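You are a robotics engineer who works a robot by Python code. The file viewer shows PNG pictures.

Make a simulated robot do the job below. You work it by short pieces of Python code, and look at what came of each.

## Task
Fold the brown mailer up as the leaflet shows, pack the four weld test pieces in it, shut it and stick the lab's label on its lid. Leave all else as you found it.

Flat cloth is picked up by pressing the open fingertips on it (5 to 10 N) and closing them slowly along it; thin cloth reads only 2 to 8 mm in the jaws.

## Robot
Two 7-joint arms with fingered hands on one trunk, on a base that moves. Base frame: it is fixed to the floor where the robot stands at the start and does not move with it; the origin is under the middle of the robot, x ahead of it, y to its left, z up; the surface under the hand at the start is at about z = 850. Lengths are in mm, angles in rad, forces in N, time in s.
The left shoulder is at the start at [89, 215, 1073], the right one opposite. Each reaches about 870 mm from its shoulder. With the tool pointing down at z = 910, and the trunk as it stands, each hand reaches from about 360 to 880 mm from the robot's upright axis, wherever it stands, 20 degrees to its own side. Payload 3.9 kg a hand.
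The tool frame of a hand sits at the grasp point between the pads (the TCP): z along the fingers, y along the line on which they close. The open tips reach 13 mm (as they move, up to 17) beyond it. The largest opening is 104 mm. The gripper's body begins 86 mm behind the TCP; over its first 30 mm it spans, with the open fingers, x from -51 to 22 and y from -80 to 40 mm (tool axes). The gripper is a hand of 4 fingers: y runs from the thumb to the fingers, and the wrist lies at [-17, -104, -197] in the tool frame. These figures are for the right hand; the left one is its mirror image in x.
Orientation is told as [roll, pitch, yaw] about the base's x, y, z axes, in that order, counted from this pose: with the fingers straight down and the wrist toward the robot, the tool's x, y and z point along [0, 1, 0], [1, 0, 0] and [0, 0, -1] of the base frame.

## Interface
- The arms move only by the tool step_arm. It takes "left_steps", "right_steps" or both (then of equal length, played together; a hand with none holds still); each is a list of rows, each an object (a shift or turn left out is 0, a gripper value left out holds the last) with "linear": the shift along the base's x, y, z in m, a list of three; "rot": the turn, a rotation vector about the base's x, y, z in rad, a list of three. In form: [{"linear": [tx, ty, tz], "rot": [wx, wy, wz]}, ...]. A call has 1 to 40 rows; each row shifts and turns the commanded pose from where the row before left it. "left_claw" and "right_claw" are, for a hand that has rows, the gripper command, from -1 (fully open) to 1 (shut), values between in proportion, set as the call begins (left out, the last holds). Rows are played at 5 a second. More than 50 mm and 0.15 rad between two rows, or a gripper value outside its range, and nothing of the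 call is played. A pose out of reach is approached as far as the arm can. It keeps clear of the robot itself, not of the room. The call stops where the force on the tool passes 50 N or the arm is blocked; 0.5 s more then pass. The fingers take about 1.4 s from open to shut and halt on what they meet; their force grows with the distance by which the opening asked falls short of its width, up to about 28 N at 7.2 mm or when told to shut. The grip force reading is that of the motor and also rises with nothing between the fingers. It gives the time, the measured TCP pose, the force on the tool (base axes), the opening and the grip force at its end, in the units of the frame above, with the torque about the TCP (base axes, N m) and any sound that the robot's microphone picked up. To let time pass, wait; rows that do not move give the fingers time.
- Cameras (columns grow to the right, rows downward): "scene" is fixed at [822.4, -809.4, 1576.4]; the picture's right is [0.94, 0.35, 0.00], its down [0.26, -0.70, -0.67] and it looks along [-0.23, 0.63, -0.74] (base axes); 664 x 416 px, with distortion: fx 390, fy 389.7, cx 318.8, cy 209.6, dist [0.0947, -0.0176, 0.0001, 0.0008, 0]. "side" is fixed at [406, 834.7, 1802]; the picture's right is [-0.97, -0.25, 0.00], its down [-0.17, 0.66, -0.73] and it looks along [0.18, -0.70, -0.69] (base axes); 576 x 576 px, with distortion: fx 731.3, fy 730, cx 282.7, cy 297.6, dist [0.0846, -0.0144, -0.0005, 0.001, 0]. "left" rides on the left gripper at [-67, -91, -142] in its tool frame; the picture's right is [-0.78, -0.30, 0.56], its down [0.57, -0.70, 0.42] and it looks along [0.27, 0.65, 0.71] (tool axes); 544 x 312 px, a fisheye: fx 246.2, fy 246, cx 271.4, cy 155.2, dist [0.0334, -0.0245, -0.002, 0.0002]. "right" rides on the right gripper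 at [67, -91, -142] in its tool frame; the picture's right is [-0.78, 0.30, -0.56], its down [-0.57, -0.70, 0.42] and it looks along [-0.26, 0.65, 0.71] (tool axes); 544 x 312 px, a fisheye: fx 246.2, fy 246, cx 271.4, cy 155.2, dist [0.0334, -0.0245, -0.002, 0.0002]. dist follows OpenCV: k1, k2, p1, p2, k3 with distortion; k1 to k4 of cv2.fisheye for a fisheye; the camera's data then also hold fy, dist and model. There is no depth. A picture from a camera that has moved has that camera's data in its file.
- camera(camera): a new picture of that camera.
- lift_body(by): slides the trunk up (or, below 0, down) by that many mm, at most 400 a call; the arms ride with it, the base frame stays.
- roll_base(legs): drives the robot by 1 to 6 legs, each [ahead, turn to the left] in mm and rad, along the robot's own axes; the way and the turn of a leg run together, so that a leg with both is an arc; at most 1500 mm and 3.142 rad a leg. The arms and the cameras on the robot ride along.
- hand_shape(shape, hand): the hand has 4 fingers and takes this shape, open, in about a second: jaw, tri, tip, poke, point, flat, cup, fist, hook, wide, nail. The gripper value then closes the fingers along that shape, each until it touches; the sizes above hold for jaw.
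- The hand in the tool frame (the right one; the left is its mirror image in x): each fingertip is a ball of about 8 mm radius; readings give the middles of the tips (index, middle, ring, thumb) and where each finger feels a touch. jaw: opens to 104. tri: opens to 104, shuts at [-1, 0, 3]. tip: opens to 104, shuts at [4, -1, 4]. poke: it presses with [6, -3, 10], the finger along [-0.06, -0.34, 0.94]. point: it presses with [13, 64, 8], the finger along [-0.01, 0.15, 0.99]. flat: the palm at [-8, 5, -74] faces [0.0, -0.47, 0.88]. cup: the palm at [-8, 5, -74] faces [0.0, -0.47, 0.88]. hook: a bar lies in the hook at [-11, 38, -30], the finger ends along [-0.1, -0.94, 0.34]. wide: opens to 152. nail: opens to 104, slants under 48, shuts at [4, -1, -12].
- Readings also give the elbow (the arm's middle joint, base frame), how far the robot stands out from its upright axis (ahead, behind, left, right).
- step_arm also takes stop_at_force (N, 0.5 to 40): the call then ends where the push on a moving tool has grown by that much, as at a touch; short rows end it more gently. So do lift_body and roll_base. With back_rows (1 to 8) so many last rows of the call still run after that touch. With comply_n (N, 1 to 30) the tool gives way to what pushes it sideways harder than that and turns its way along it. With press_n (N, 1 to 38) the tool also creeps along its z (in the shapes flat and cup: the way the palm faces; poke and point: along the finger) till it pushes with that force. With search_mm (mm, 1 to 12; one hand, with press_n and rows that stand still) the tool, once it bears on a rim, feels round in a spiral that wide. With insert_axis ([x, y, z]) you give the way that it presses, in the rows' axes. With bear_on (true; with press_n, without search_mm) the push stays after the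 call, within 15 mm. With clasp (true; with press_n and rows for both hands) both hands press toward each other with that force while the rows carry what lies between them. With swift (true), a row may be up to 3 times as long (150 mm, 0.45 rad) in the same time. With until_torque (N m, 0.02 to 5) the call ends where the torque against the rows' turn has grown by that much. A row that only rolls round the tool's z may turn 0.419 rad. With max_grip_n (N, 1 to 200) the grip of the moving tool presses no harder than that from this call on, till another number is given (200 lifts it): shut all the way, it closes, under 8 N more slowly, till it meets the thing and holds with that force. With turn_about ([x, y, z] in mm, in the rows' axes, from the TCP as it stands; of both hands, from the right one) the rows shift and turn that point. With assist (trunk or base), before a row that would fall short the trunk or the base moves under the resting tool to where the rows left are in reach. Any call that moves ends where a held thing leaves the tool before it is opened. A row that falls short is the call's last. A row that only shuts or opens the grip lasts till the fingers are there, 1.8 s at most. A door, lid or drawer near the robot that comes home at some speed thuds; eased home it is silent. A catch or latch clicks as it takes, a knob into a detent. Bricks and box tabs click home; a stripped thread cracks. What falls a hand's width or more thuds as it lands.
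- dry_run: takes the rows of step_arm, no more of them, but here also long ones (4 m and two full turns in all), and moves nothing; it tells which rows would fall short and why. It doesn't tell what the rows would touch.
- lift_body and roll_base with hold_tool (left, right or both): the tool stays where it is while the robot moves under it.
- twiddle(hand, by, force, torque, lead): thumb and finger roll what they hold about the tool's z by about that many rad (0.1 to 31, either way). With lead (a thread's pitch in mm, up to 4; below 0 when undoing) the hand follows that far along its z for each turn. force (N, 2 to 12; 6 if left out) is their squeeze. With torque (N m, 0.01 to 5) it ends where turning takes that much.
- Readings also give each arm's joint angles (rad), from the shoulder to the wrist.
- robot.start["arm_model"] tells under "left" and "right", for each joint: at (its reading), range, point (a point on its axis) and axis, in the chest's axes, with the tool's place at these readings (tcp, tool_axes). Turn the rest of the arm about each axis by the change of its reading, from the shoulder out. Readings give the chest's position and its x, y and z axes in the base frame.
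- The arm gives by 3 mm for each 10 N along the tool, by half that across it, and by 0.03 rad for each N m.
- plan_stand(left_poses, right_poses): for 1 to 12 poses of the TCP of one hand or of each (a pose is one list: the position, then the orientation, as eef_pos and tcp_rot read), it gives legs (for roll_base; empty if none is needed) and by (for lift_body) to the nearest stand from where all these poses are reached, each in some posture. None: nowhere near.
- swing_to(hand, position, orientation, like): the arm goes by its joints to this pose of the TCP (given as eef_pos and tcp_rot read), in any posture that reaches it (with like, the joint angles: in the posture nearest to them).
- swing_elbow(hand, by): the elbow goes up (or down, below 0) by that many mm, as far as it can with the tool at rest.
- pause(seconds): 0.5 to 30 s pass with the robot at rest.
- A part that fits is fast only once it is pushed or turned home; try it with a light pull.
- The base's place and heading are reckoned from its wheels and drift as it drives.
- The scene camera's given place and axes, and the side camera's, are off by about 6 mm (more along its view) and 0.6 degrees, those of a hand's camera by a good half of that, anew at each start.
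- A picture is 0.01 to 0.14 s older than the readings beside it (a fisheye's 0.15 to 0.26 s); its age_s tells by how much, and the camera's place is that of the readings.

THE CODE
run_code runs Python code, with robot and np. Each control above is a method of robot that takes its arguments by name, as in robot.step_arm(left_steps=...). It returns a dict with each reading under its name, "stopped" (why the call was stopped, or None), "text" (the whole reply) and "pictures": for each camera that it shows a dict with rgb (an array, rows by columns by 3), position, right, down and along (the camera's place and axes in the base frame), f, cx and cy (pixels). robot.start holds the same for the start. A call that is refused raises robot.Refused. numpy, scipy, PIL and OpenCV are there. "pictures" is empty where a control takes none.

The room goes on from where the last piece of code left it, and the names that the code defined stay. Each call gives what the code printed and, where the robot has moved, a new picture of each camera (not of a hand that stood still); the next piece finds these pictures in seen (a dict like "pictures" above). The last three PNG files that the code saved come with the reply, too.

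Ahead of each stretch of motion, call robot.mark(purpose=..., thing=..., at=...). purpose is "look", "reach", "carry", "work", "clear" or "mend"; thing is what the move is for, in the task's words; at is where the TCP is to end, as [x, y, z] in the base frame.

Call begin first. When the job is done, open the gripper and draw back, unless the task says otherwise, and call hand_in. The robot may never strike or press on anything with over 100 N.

Request:
begin()

```text
The code runs in /workdir/runs/start0.
clock: 0.0
left_eef_pos: [591.2, -53.5, 1073.9]
left_tcp_rot: [0.0, 0.002, 0.001]
left_ft_force: [0.4, 0.2, 0.4]
left_torque: [-0.02, 0.02, -0.03]
left_opening: 103.7
left_grip_force: 0.0
left_shape: jaw
left_fingertips: [[-12.0, 58.8, 3.1], [10.9, 59.7, 3.4], [34.9, 60.2, 0.0], [-0.7, -60.0, -0.2]]
left_joint angles: [1.915, 0.698, -1.227, 1.285, -1.758, 1.51, -2.14]
left_elbow: [347.9, 266.6, 1199.2]
right_eef_pos: [344.3, -498.8, 986.5]
right_tcp_rot: [0.0, 0.001, 0.0]
right_ft_force: [0.3, -0.6, -0.1]
right_torque: [0.0, 0.03, -0.01]
right_opening: 103.4
right_grip_force: 0.0
right_shape: jaw
right_fingertips: [[11.8, 59.2, 3.0], [-11.5, 60.0, 3.8], [-35.7, 59.3, 0.0], [0.0, -59.6, 1.3]]
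right_joint angles: [-0.513, 1.059, 1.152, 2.297, 1.508, -1.658, 0.168]
right_elbow: [-22.8, -481.7, 949.9]
trunk travel left (down, up): [-500.0, 440.0]
robot x, y, heading: [1.8, -1.5, 0.005]
stands out: [670.0, 235.0, 335.0, 555.0]
chest position: [-0.6, -0.8, 1048.4]
chest axes: [[1.0, 0.0, -0.0001], [0.0, 1.0, 0.0002], [0.0001, -0.0002, 1.0]]
at 0 s; pictures: scene, right, left, side
```

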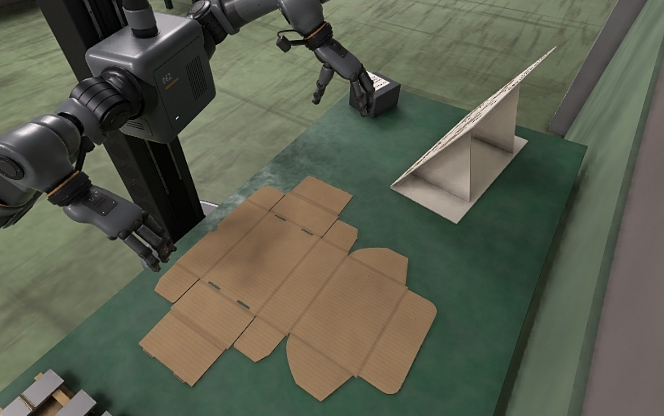

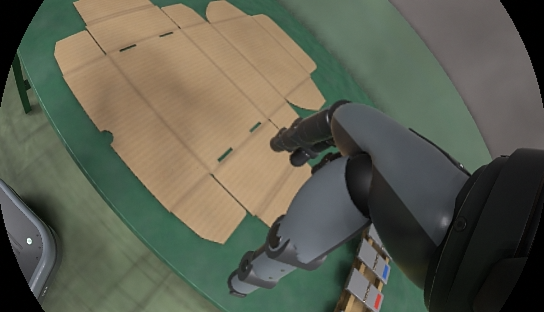

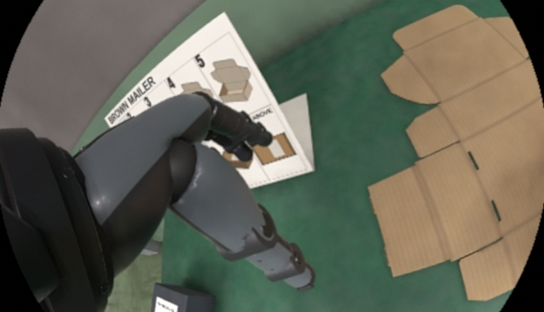

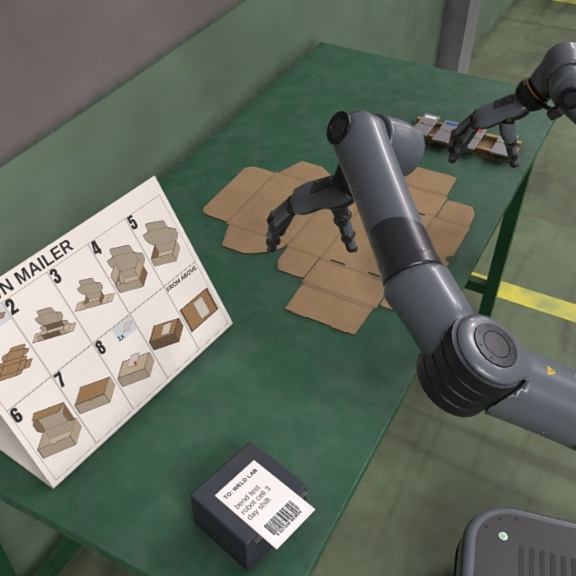

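```python
import cv2, json
from PIL import Image
S=robot.start
print(S.keys())
for k,p in S['pictures'].items():
    print(k,{a:(b if a!='rgb' else b.shape) for a,b in p.items()})
def crop(img,box,s,name):
    x0,y0,x1,y1=box
    im=Image.fromarray(img[y0:y1,x0:x1]).resize((int((x1-x0)*s),int((y1-y0)*s)),Image.LANCZOS)
    im.save(name)
crop(S['pictures']['side']['rgb'],(0,160,250,500),4,'a.png')
crop(S['pictures']['scene']['rgb'],(110,150,460,416),4,'b.png')
print(S['arm_model'])
print([m for m in dir(robot) if not m.startswith('_')])
```

```text
dict_keys(['stopped', 'text', 'clock', 'left_eef_pos', 'left_tcp_rot', 'left_ft_force', 'left_torque', 'left_opening', 'left_grip_force', 'left_shape', 'left_fingertips', 'left_joint angles', 'left_elbow', 'right_eef_pos', 'right_tcp_rot', 'right_ft_force', 'right_torque', 'right_opening', 'right_grip_force', 'right_shape', 'right_fingertips', 'right_joint angles', 'right_elbow', 'trunk travel left (down, up)', 'robot x, y, heading', 'stands out', 'chest position', 'chest axes', 'pictures', 'arm_model'])
scene {'position': array([ 822.4, -809.4, 1576.4]), 'right': array([0.9381, 0.3465, 0.    ]), 'down': array([ 0.2569, -0.6956, -0.6709]), 'along': array([-0.2325,  0.6294, -0.7415]), 'f': 390.0, 'cx': 318.8, 'cy': 209.6, 'fy': 389.7, 'dist': array([ 0.0947, -0.0176,  0.0001,  0.0008,  0.    ]), 'model': 'radial', 'age_s': 0.097, 'rgb': (416, 664, 3)}
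right {'position': array([ 253.1, -432.4, 1127.9]), 'right': array([ 0.2958, -0.776 ,  0.5571]), 'down': array([-0.702 , -0.572 , -0.4243]), 'along': array([ 0.6479, -0.2656, -0.7139]), 'f': 246.2, 'cx': 271.4, 'cy': 155.2, 'fy': 246.0, 'dist': array([ 0.0334, -0.0245, -0.002 ,  0.0002]), 'model': 'fisheye', 'age_s': 0.24, 'rgb': (312, 544, 3)}
left {'position': array([ 502.4, -120.8, 1215.9]), 'right': array([-0.2956, -0.7754, -0.5579]), 'down': array([-0.7011,  0.5728, -0.4246]), 'along': array([ 0.6488,  0.2657, -0.7131]), 'f': 246.2, 'cx': 271.4, 'cy': 155.2, 'fy': 246.0, 'dist': array([ 0.0334, -0.0245, -0.002 ,  0.0002]), 'model': 'fisheye', 'age_s': 0.234, 'rgb': (312, 544, 3)}
side {'position': array([ 406. ,  834.7, 1802. ]), 'right': array([-0.9674, -0.2533,  0.    ]), 'down': array([-0.174 ,  0.6644, -0.7268]), 'along': array([ 0.1841, -0.7031, -0.6868]), 'f': 731.3, 'cx': 282.7, 'cy': 297.6, 'fy': 730.0, 'dist': array([ 0.0846, -0.0144, -0.0005,  0.001 ,  0.    ]), 'model': 'radial', 'age_s': 0.095, 'rgb': (576, 576, 3)}
{'left': {'at': [1.91375, 0.69848, -1.22627, 1.28404, -1.75685, 1.50936, -2.13908], 'range': [[-1.15192, 2.96706], [-0.40143, 2.56563], [-2.56563, 2.56563], [0.03491, 2.51327], [-2.86234, 2.86234], [-2.00713, 2.00713], [-3.00197, 3.00197]], 'point': [[69.9, 153.7, 0.1], [89.2, 215.1, 26.3], [164.5, 239.3, 61.9], [347.0, 267.3, 150.0], [420.8, 191.6, 190.3], [487.4, -36.4, 222.7], [520.6, -36.4, 178.8]], 'axis': [[0.0, -0.9554, -0.2954], [-0.3364, -0.2782, 0.8997], [-0.8679, -0.2792, -0.4109], [0.4401, -0.0486, -0.8966], [-0.4664, 0.8409, -0.2745], [0.6727, 0.5387, 0.5073], [-0.602, -0.0002, 0.7985]], 'slides': [False, False, False, False, False, False, False], 'tcp': [591.9, -53.2, 26.2], 'tool_axes': [[-0.0005, 1.0, -0.0002], [1.0, 0.0005, 0.0002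], [0.0002, -0.0002, -1.0]]}, 'right': {'at': [-0.51313, 1.06011, 1.15174, 2.29755, 1.50727, -1.65771, 0.1672], 'range': [[-1.15192, 2.96706], [-0.40143, 2.56563], [-2.56563, 2.56563], [0.03491, 2.51327], [-2.86234, 2.86234], [-2.00713, 2.00713], [-3.00197, 3.00197]], 'point': [[69.9, -153.4, 0.1], [59.8, -222.1, 2.6], [28.9, -295.4, -32.0], [-23.3, -482.2, -97.1], [61.7, -493.4, -23.5], [239.6, -515.7, 135.8], [272.7, -515.7, 91.9]], 'axis': [[0.0, -0.9553, 0.2957], [-0.8712, 0.1452, 0.4689], [-0.3558, -0.8449, -0.3995], [-0.6583, -0.0769, 0.7489], [0.7322, 0.1658, 0.6606], [0.1328, -0.9861, 0.1003], [0.602, -0.0002, -0.7985]], 'slides': [False, False, False, False, False, False, False], 'tcp': [344.1, -498.9, -60.7], 'tool_axes': [[0.0001, 1.0, -0.0002], [1.0, -0.0001, 0.0002], [0.0002, -0.0002, -1.0]]}}
['Refused', 'start']
at 0 s; pictures: a.png, b.png
```

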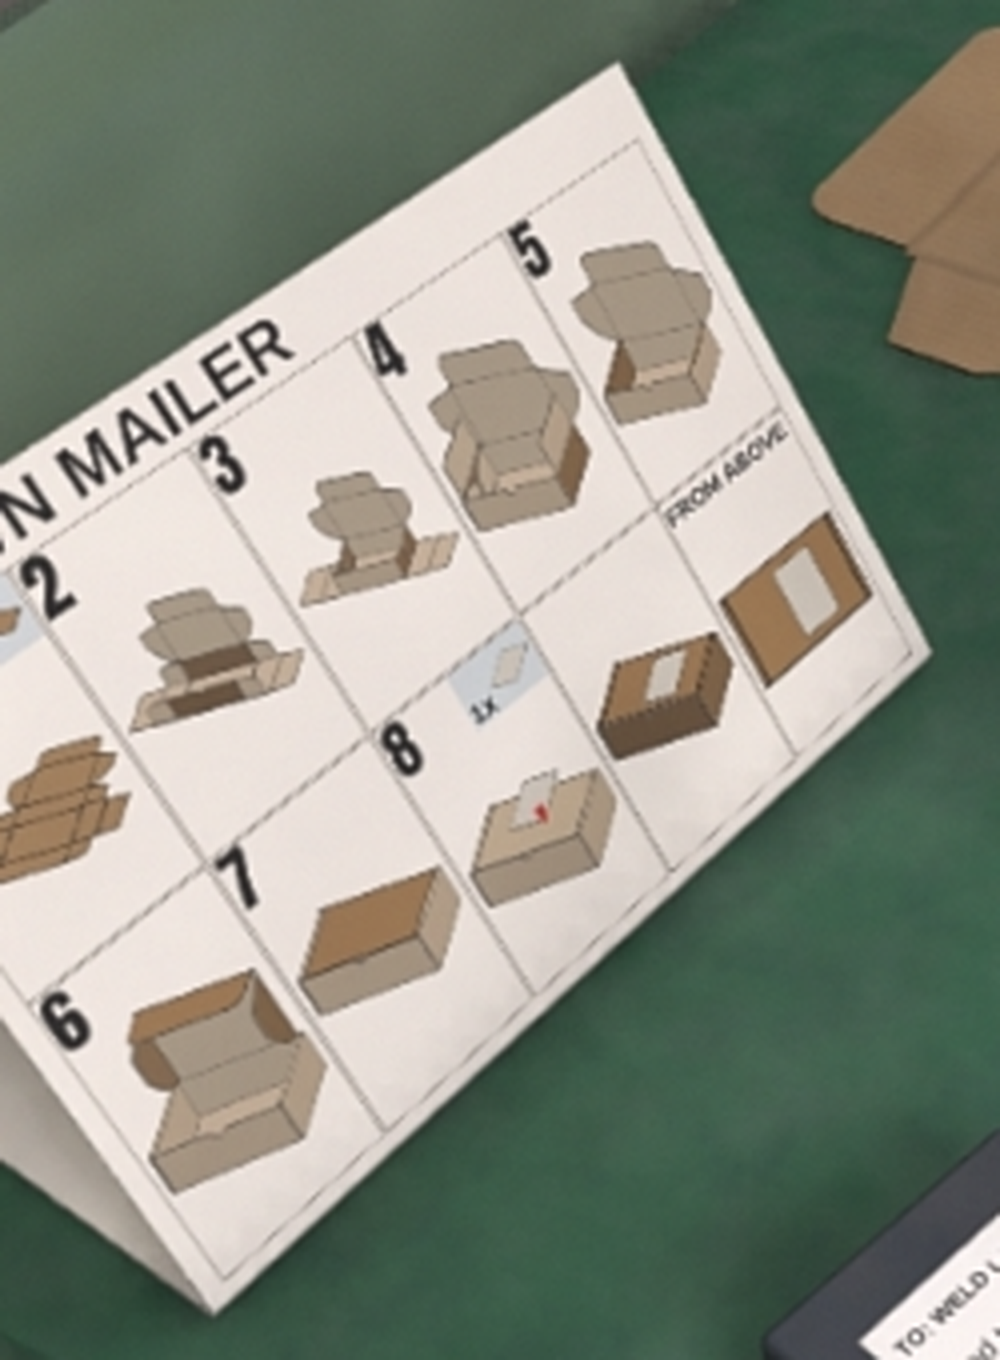

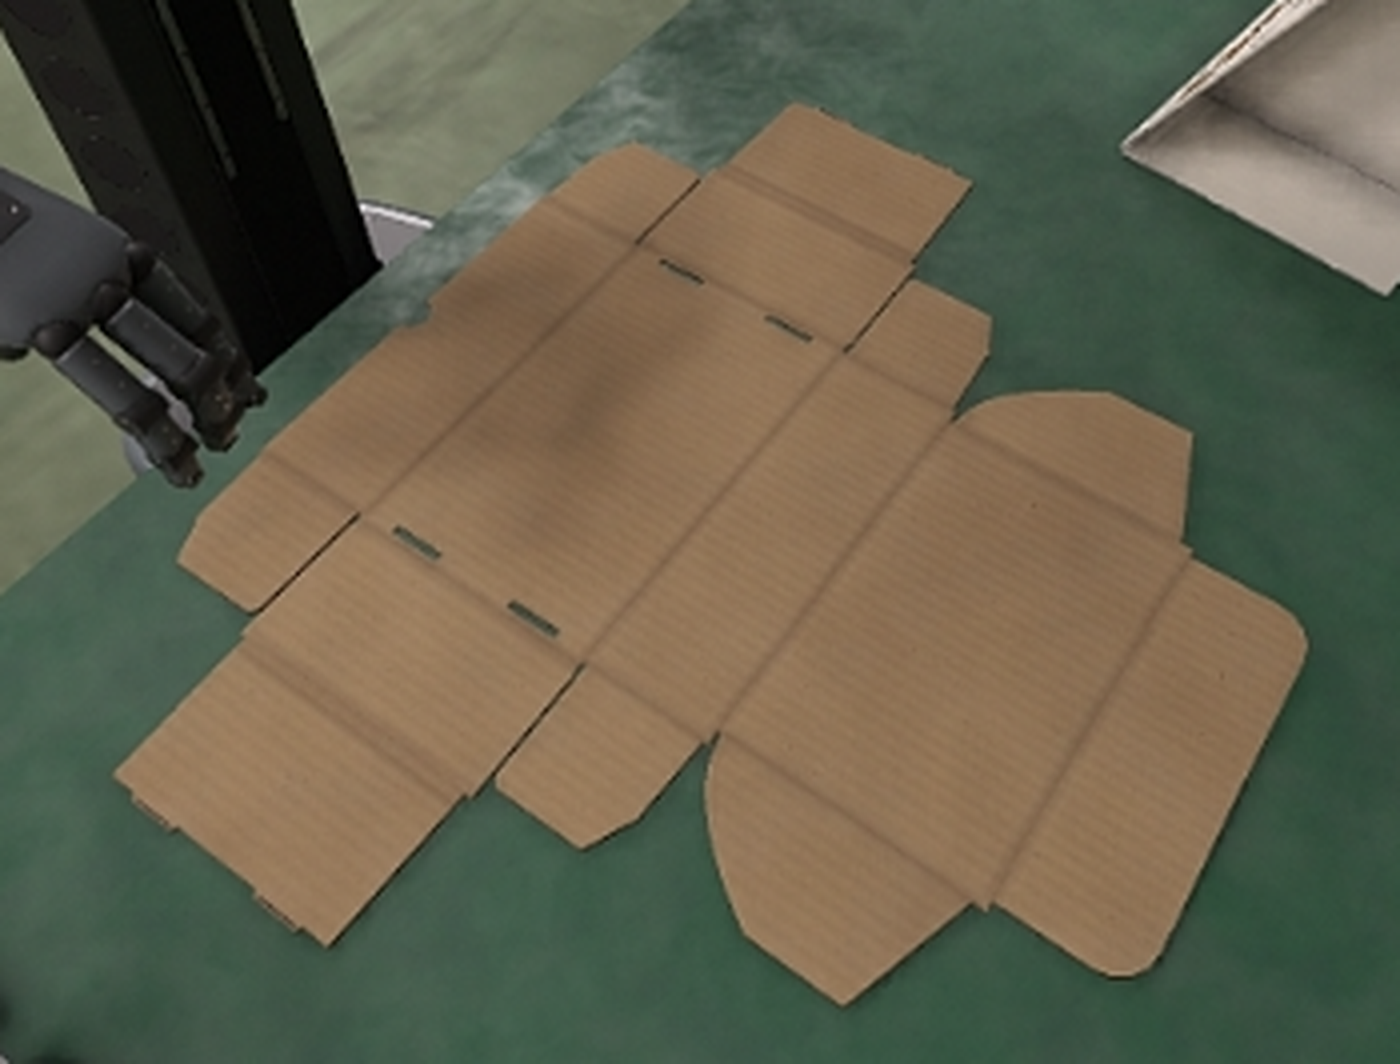

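```python
def Kof(p): return np.array([[p['f'],0,p['cx']],[0,p['fy'],p['cy']],[0,0,1.]])
def Rof(p): return np.array([p['right'],p['down'],p['along']],float)
def proj(p,X):
    X=np.asarray(X,float).reshape(-1,3)
    Xc=(X-p['position'])@Rof(p).T
    if p['model']=='fisheye':
        r=np.hypot(Xc[:,0],Xc[:,1]); th=np.arctan2(r,Xc[:,2]); k=p['dist']
        td=th*(1+k[0]*th**2+k[1]*th**4+k[2]*th**6+k[3]*th**8)
        s=td/np.maximum(r,1e-9)
        uv=np.c_[p['f']*Xc[:,0]*s+p['cx'],p['fy']*Xc[:,1]*s+p['cy']]
        uv[th>1.45]=-1e4
        return uv
    x=Xc[:,0]/Xc[:,2]; y=Xc[:,1]/Xc[:,2]; k1,k2,p1,p2,k3=p['dist']; r2=x*x+y*y
    d=1+k1*r2+k2*r2**2+k3*r2**3
    uv=np.c_[p['f']*(x*d+2*p1*x*y+p2*(r2+2*x*x))+p['cx'],p['fy']*(y*d+p1*(r2+2*y*y)+2*p2*x*y)+p['cy']]
    uv[(Xc[:,2]<=0)|(r2>2.5)]=-1e4
    return uv
def ray(p,uv):
    uv=np.asarray(uv,float).reshape(-1,1,2)
    if p['model']=='fisheye':
        xd=(uv[:,0,0]-p['cx'])/p['f']; yd=(uv[:,0,1]-p['cy'])/p['fy']; td=np.hypot(xd,yd); th=td.copy(); k=p['dist']
        for i in range(20): th=td/(1+k[0]*th**2+k[1]*th**4+k[2]*th**6+k[3]*th**8)
        d=np.c_[np.sin(th)*xd/np.maximum(td,1e-9),np.sin(th)*yd/np.maximum(td,1e-9),np.cos(th)]
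    else:
        n=cv2.undistortPoints(uv,Kof(p),np.array(p['dist'])).reshape(-1,2)
        d=np.c_[n,np.ones(len(n))]
    d=d@Rof(p); return d/np.linalg.norm(d,axis=1,keepdims=True)
def onz(p,uv,z):
    d=ray(p,uv); t=(z-p['position'][2])/d[:,2]; return p['position']+d*t[:,None]
def tri(*obs):
    A=np.zeros((3,3)); b=np.zeros(3); L=[]
    for p,uv in obs:
        d=ray(p,uv)[0]; M=np.eye(3)-np.outer(d,d); A+=M; b+=M@p['position']; L.append((M,p['position']))
    X=np.linalg.solve(A,b); return X,[round(float(np.linalg.norm(M@(X-c))),1) for M,c in L]
def ortho(p,xr,yr,z,s=1.5,grid=50,name=None):
    # picture: up=+x, left=+y
    H=int((xr[1]-xr[0])*s); W=int((yr[1]-yr[0])*s)
    xs=xr[1]-(np.arange(H)+.5)/s; ys=yr[1]-(np.arange(W)+.5)/s
    X,Y=np.meshgrid(xs,ys,indexing='ij')
    uv=proj(p,np.c_[X.ravel(),Y.ravel(),np.full(X.size,z)]).astype(np.float32)
    im=cv2.remap(p['rgb'],uv[:,0].reshape(H,W),uv[:,1].reshape(H,W),cv2.INTER_CUBIC)
    if grid:
        o=im.copy()
        for x in range(int(np.ceil(xr[0]/grid))*grid,xr[1],grid):
            r=int((xr[1]-x)*s); cv2.line(o,(0,r),(W,r),(255,255,255),1); cv2.putText(im,str(x),(2,r-2),0,0.45,(255,255,0),1);cv2.putText(o,str(x),(2,r-2),0,0.45,(255,255,0),1)
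        for y in range(int(np.ceil(yr[0]/grid))*grid,yr[1],grid):
            c=int((yr[1]-y)*s); cv2.line(o,(c,0),(c,H),(255,255,255),1); cv2.putText(im,str(y),(c+2,12),0,0.45,(255,255,0),1);cv2.putText(o,str(y),(c+2,12),0,0.45,(255,255,0),1)
        im=cv2.addWeighted(im,0.75,o,0.25,0)
    if name: Image.fromarray(im).save(name)
    return im
P0=S['pictures']
ortho(P0['scene'],(200,1000),(-800,500),852,1.2,name='a.png')
ortho(P0['side'],(200,1000),(-800,500),852,1.2,name='b.png')
ortho(P0['right'],(200,1000),(-800,500),852,1.2,name='c.png')
```

```text
at 0 s; pictures: a.png, b.png, c.png
```

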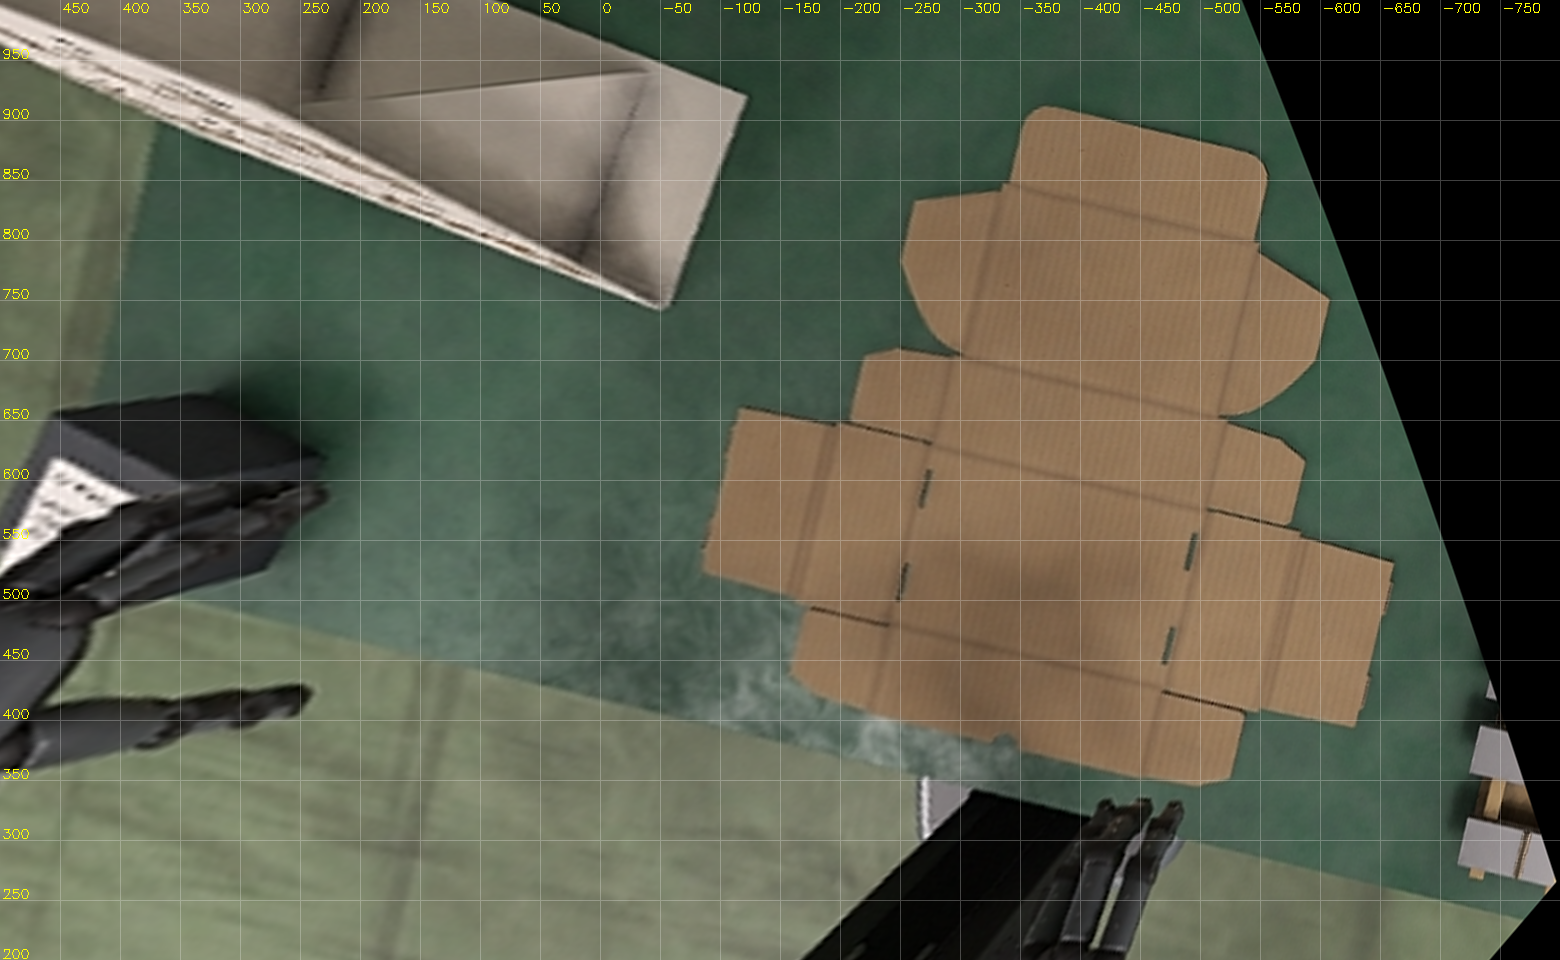

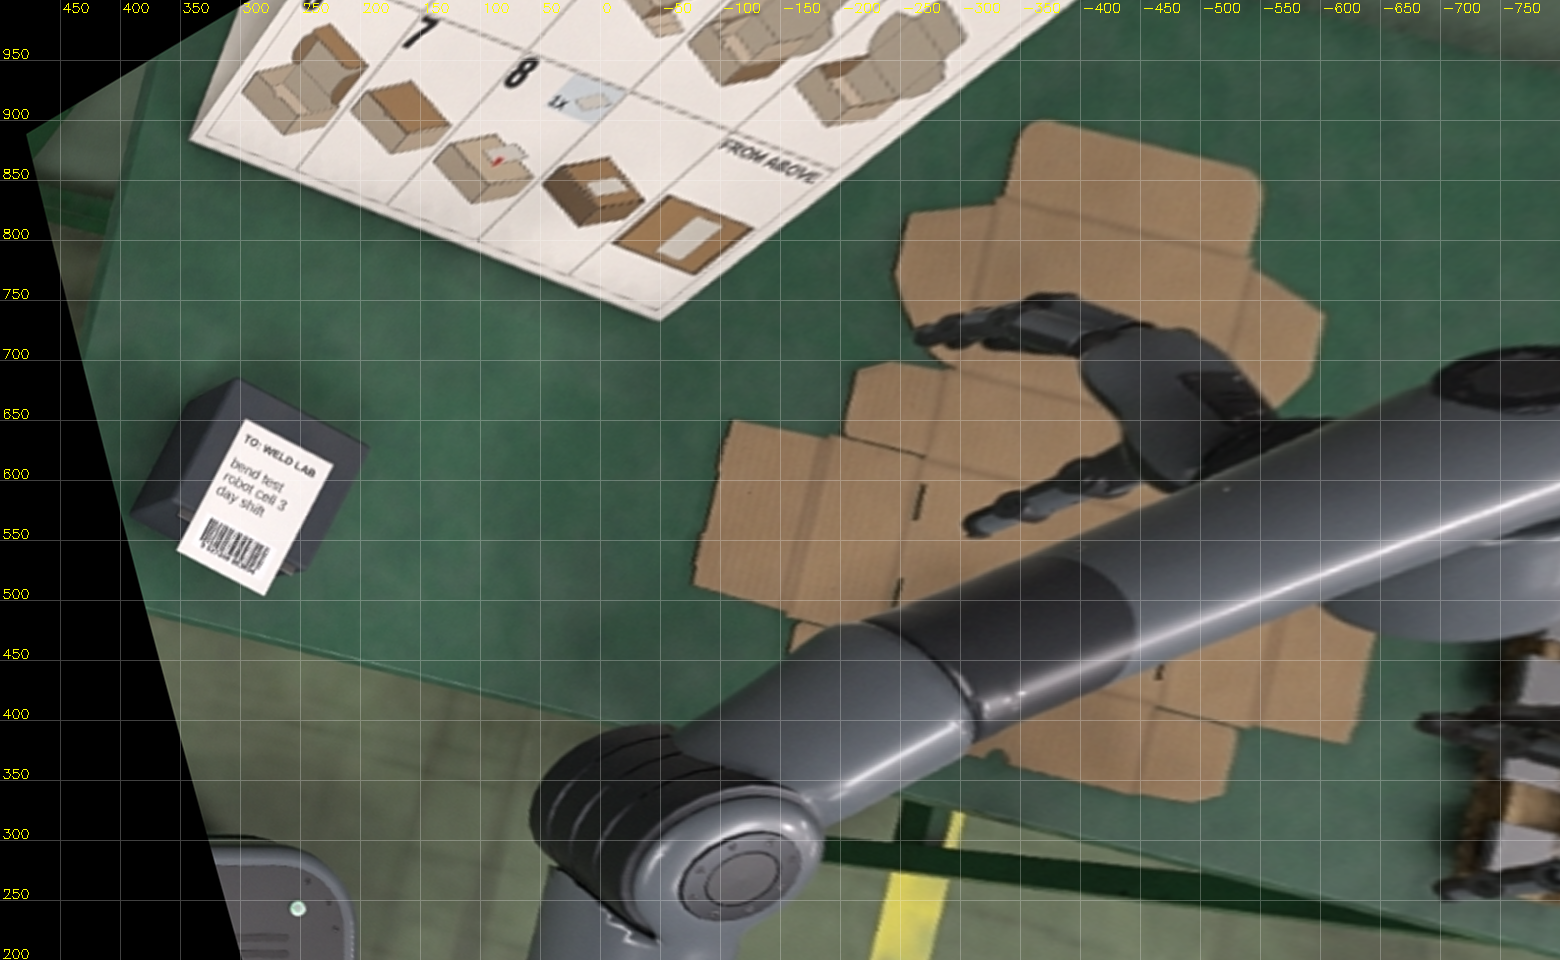

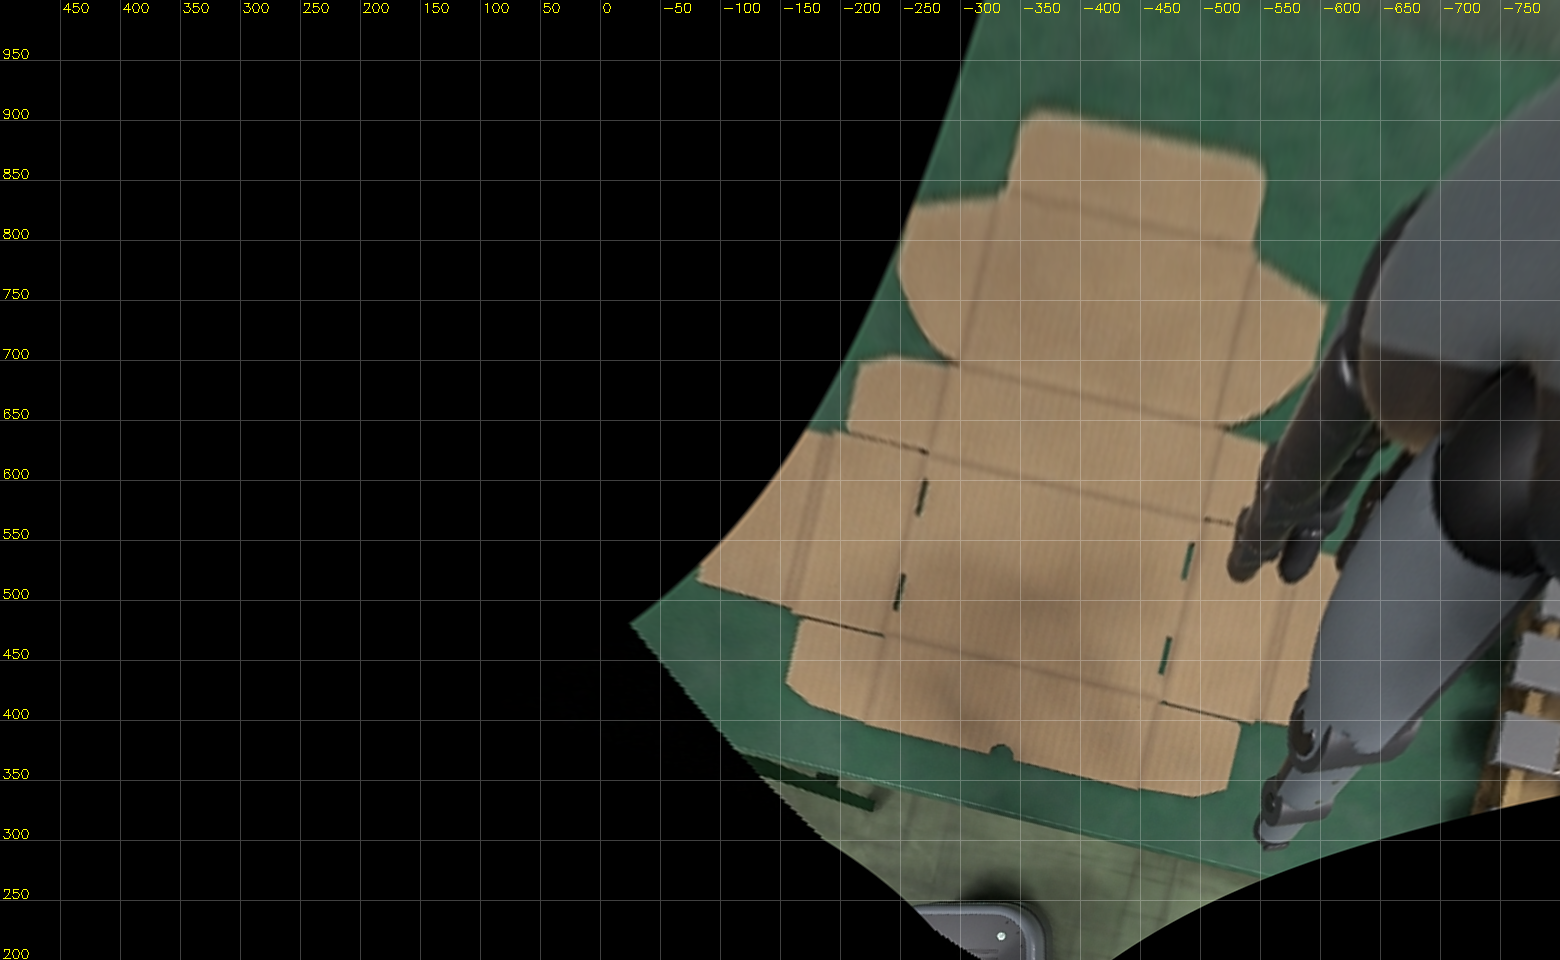

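```python
# average several side pics to reduce noise
def avgcam(c,n=6):
    ps=[robot.camera(camera=c)['pictures'][c] for i in range(n)]
    p=dict(ps[-1]); p['rgb']=np.mean([q['rgb'].astype(float) for q in ps],0).astype(np.uint8); return p
side0=avgcam('side'); scene0=avgcam('scene'); left0=avgcam('left'); right0=avgcam('right')
# leaflet plane
BL=onz(side0,[[53.5,488.5]],852)[0]; BR=onz(side0,[[232.5,323]],852)[0]
TRs=(154.5,175.5)
TR,e=tri((side0,TRs),(left0,(224,12)))
print(BL,BR,TR,e)
u=(BR-BL); W=np.linalg.norm(u); u/=W; v=TR-BR; v-=u*(v@u); H=np.linalg.norm(v); v/=H
print(W,H,v)
def rect(p,O,u,v,ur,vr,s):
    Hh=int((vr[1]-vr[0])*s); Ww=int((ur[1]-ur[0])*s)
    V,U=np.meshgrid(vr[1]-(np.arange(Hh)+.5)/s,ur[0]+(np.arange(Ww)+.5)/s,indexing='ij')
    X=O+U.ravel()[:,None]*u+V.ravel()[:,None]*v
    uv=proj(p,X).astype(np.float32)
    return cv2.remap(p['rgb'],uv[:,0].reshape(Hh,Ww),uv[:,1].reshape(Hh,Ww),cv2.INTER_LANCZOS4)
Image.fromarray(rect(side0,BL,u,v,(-10,W+10),(-10,H+10),3.6)).save('a.png')
Image.fromarray(rect(left0,BL,u,v,(-10,W+10),(-10,H+10),3.6)).save('b.png')
a=cv2.resize(side0['rgb'][95:185,400:540],None,fx=6,fy=6,interpolation=cv2.INTER_LANCZOS4)
b=cv2.resize(right0['rgb'][210:312,310:420],None,fx=6,fy=6,interpolation=cv2.INTER_LANCZOS4)
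c=cv2.resize(scene0['rgb'][350:416,0:130],None,fx=6,fy=6,interpolation=cv2.INTER_LANCZOS4)
d=cv2.resize(side0['rgb'][430:576,180:330],None,fx=4,fy=4,interpolation=cv2.INTER_LANCZOS4)
M=np.zeros((1200,1500,3),np.uint8); M[:a.shape[0],:a.shape[1]]=a; M[:b.shape[0],840:840+b.shape[1]]=b; M[620:620+c.shape[0],:c.shape[1]]=c; M[615:615+d.shape[0],840:840+d.shape[1]]=d
Image.fromarray(M).save('c.png')
```

```text
[882.59351762 342.63363067 852.        ] [732.10870218 -49.29077662 852.        ] [ 870.79919466 -101.7695703  1116.32856345] [2.5, 2.5]
419.8218916480551 303.0810860593729 [ 0.45674809 -0.17537477  0.8721381 ]
at 0 s; pictures: a.png, b.png, c.png
```

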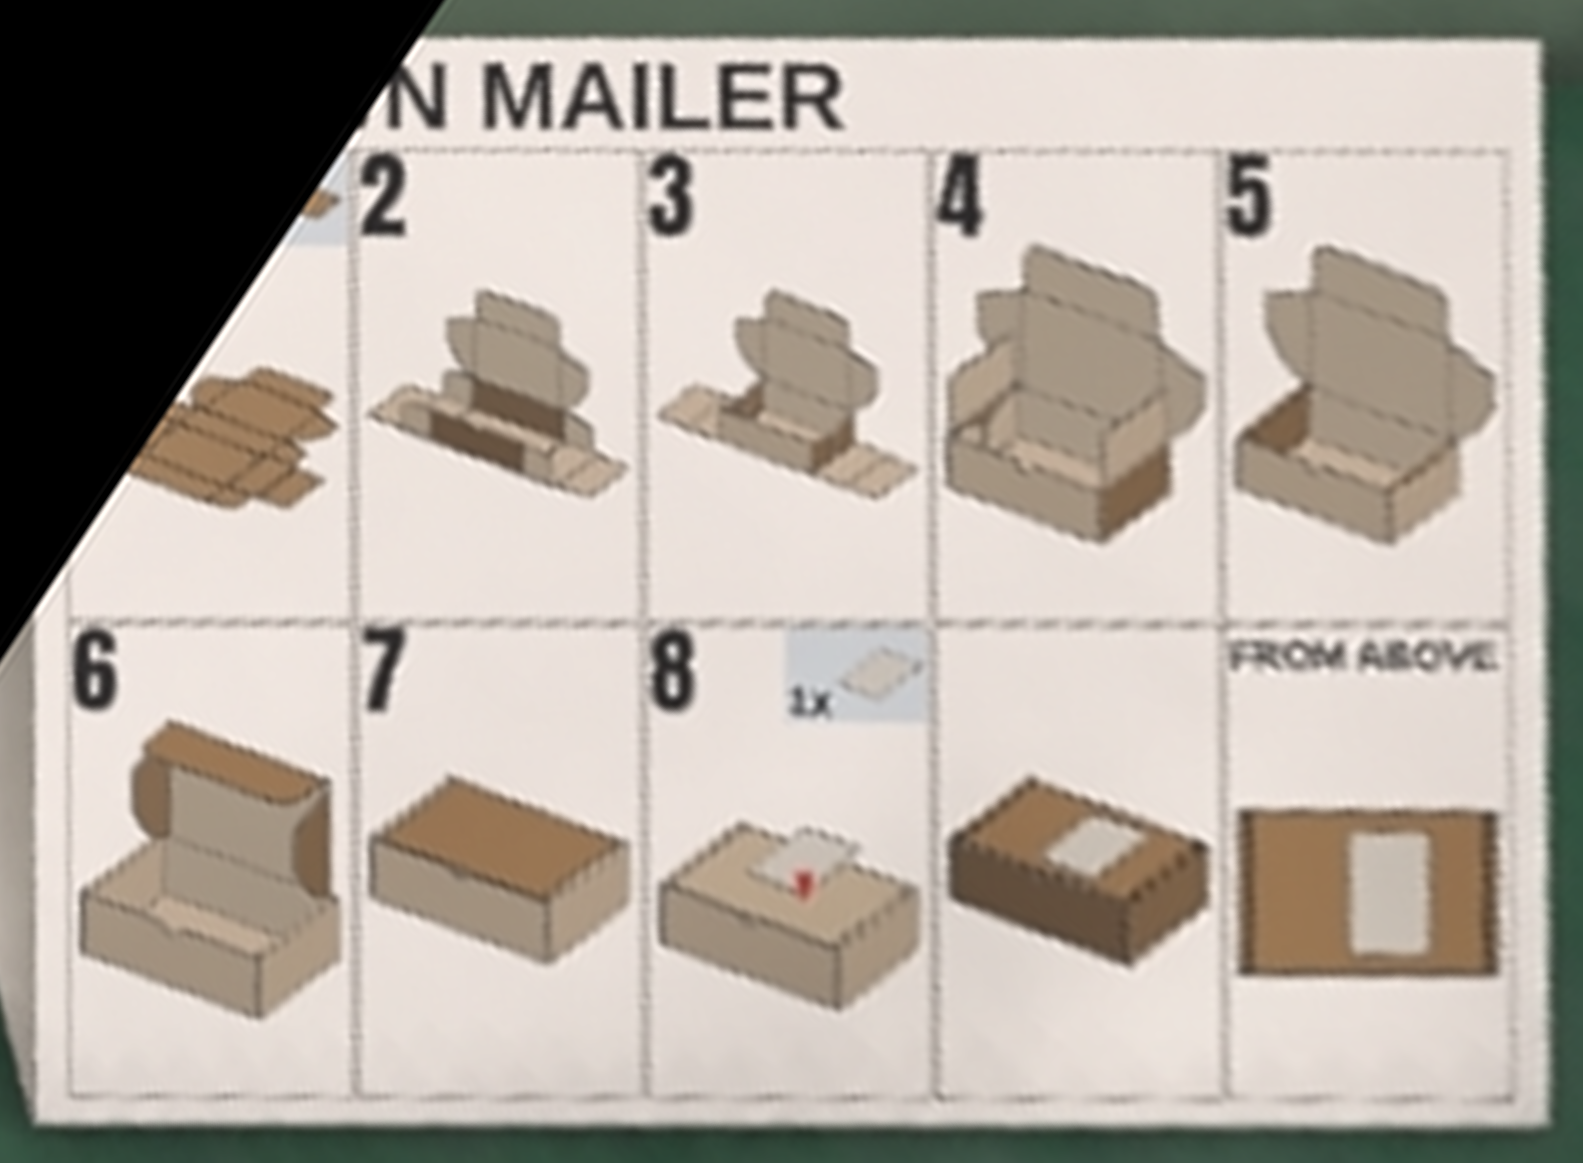

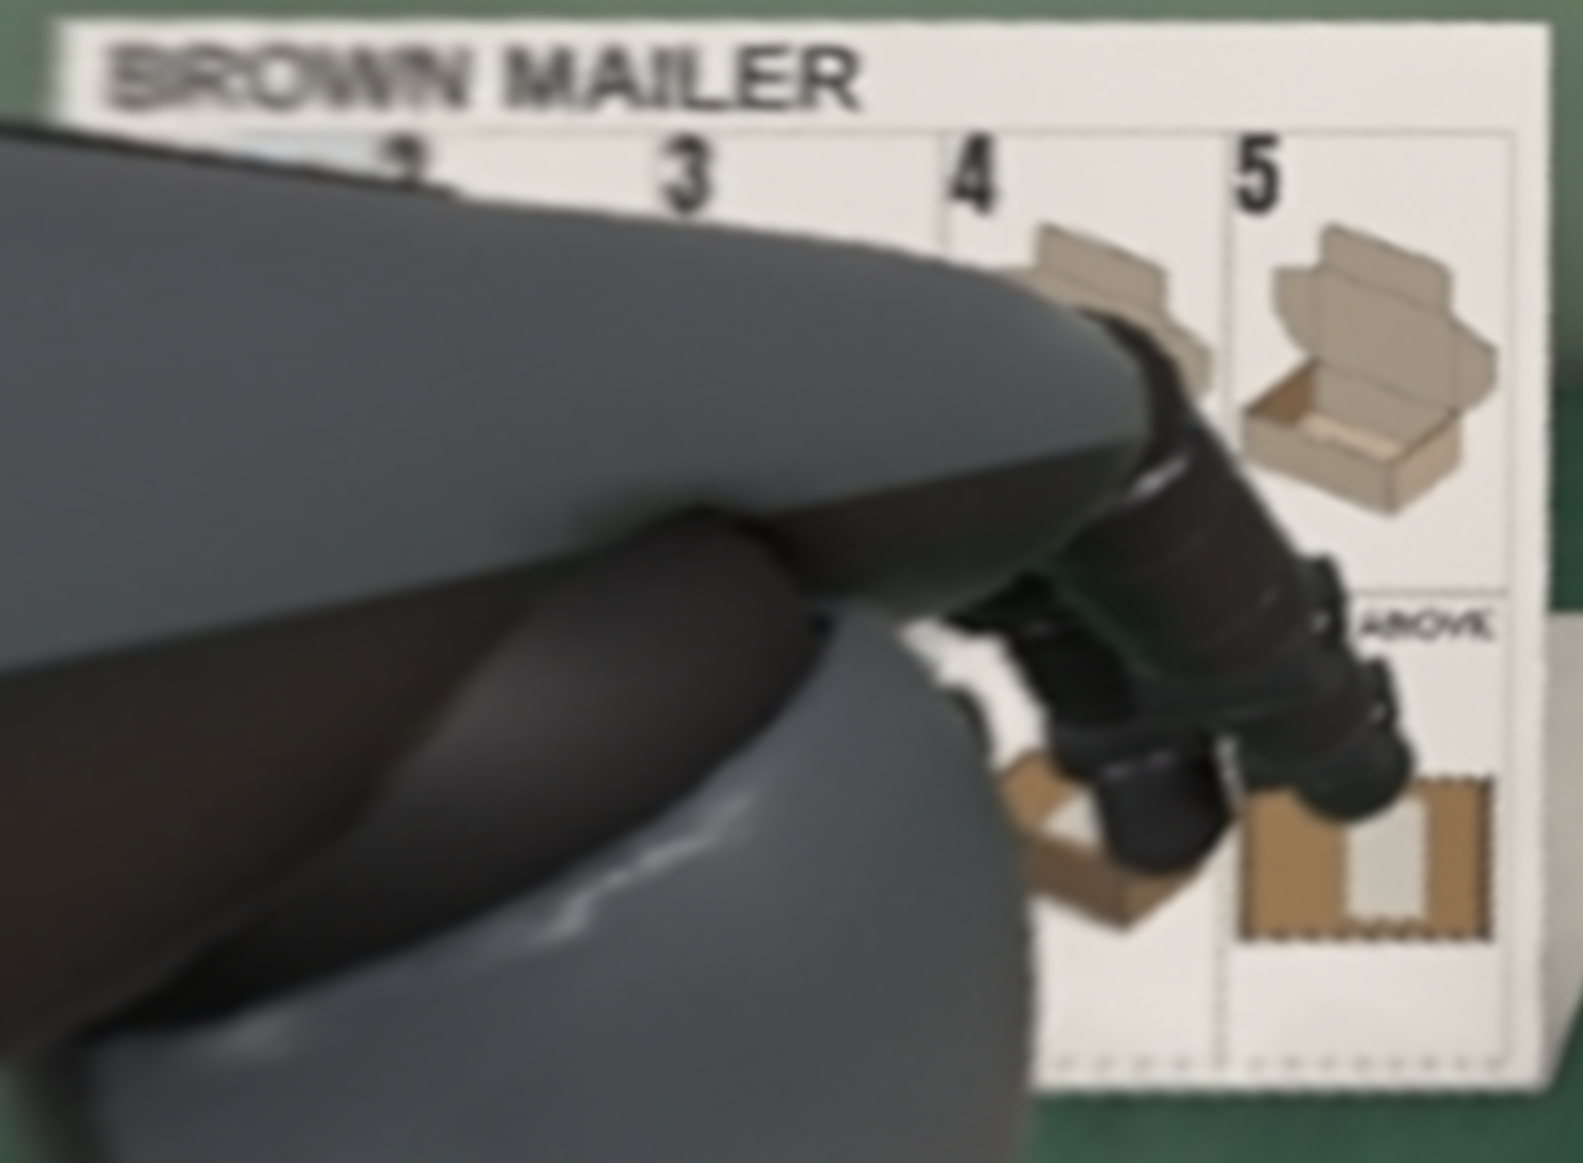

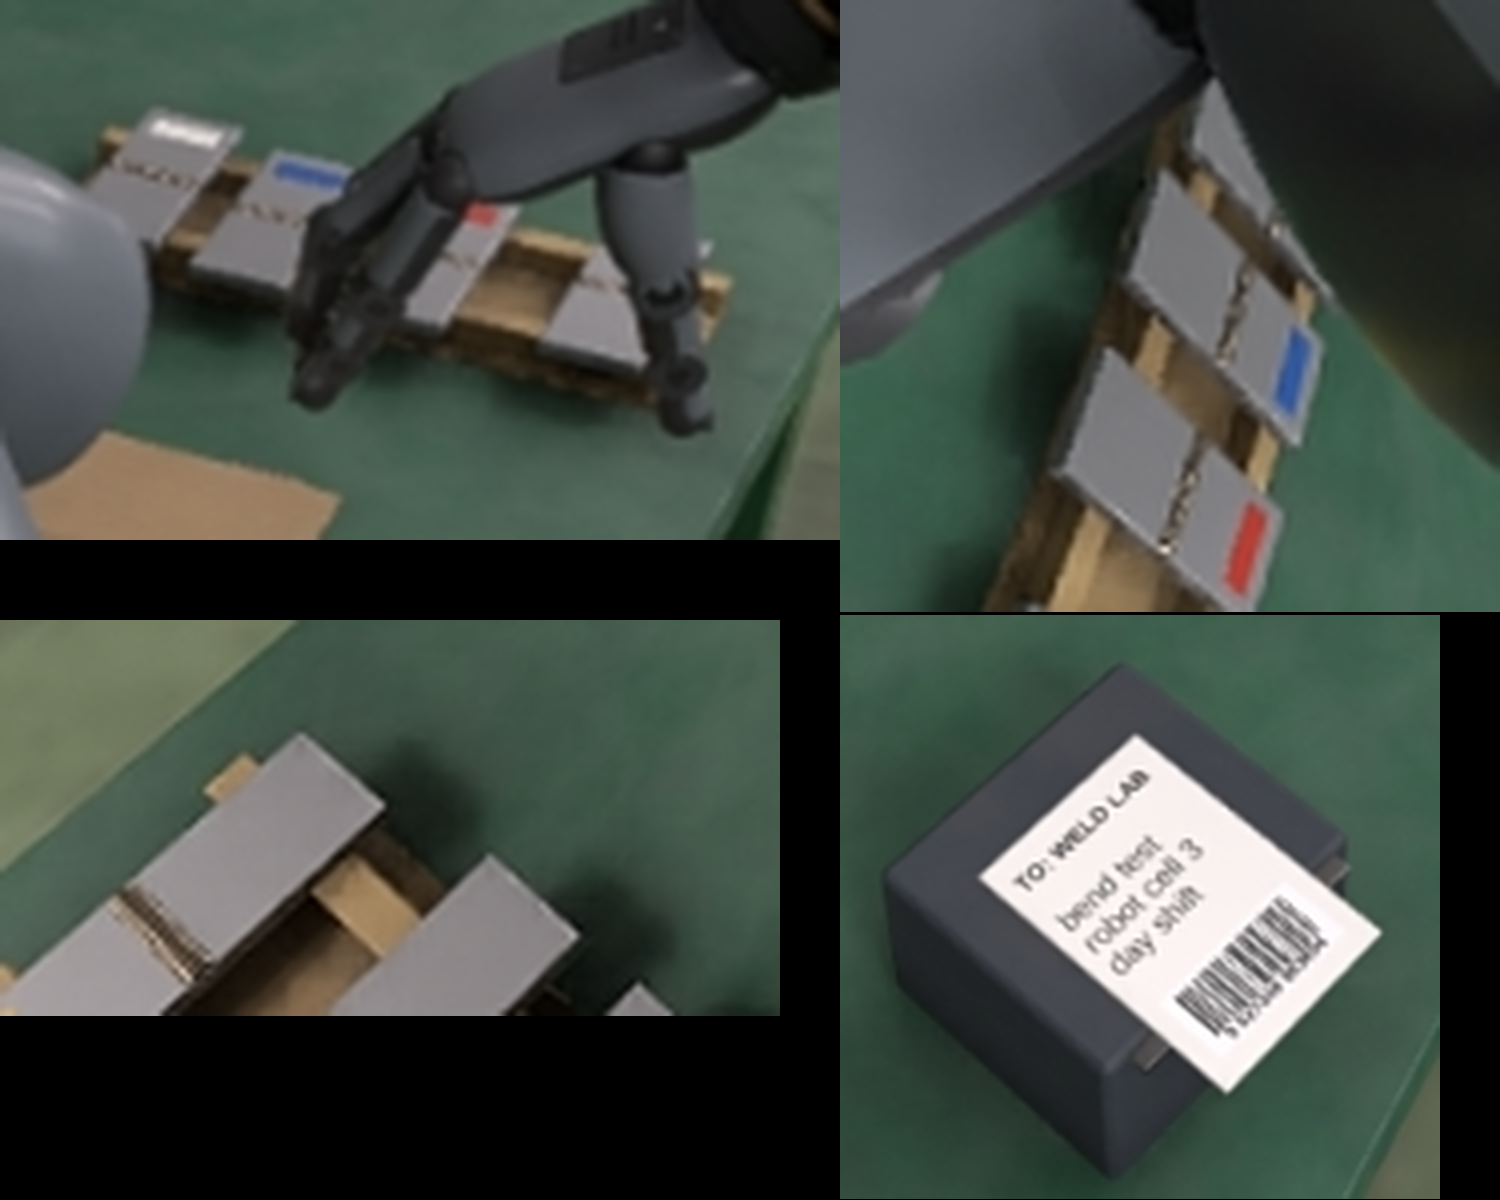

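```python
from scipy.spatial.transform import Rotation as Rot
def Rz(t): return Rot.from_rotvec([0,0,t]).as_matrix()
def Rx(t): return Rot.from_rotvec([t,0,0]).as_matrix()
def Ry(t): return Rot.from_rotvec([0,t,0]).as_matrix()
def orthoF(p,O,th,ar,br,z,s=2,grid=20,name=None):
    q=dict(p); R=Rz(th); q['position']=R.T@(p['position']-np.array([O[0],O[1],0]))
    for k in('right','down','along'): q[k]=R.T@p[k]
    return ortho(q,ar,br,z,s,grid,name)
_=orthoF(scene0,(527.3,-372.5),-0.237,(-180,400),(-300,300),853,2.5,name='a.png')
_=orthoF(right0,(519,-369.5),-0.237,(-180,400),(-300,300),853,2.5,name='b.png')
_=orthoF(left0,(519,-369.5),-0.237,(-180,400),(-300,300),853,2.5,name='c.png')
```

```text
at 0 s; pictures: a.png, b.png, c.png
```

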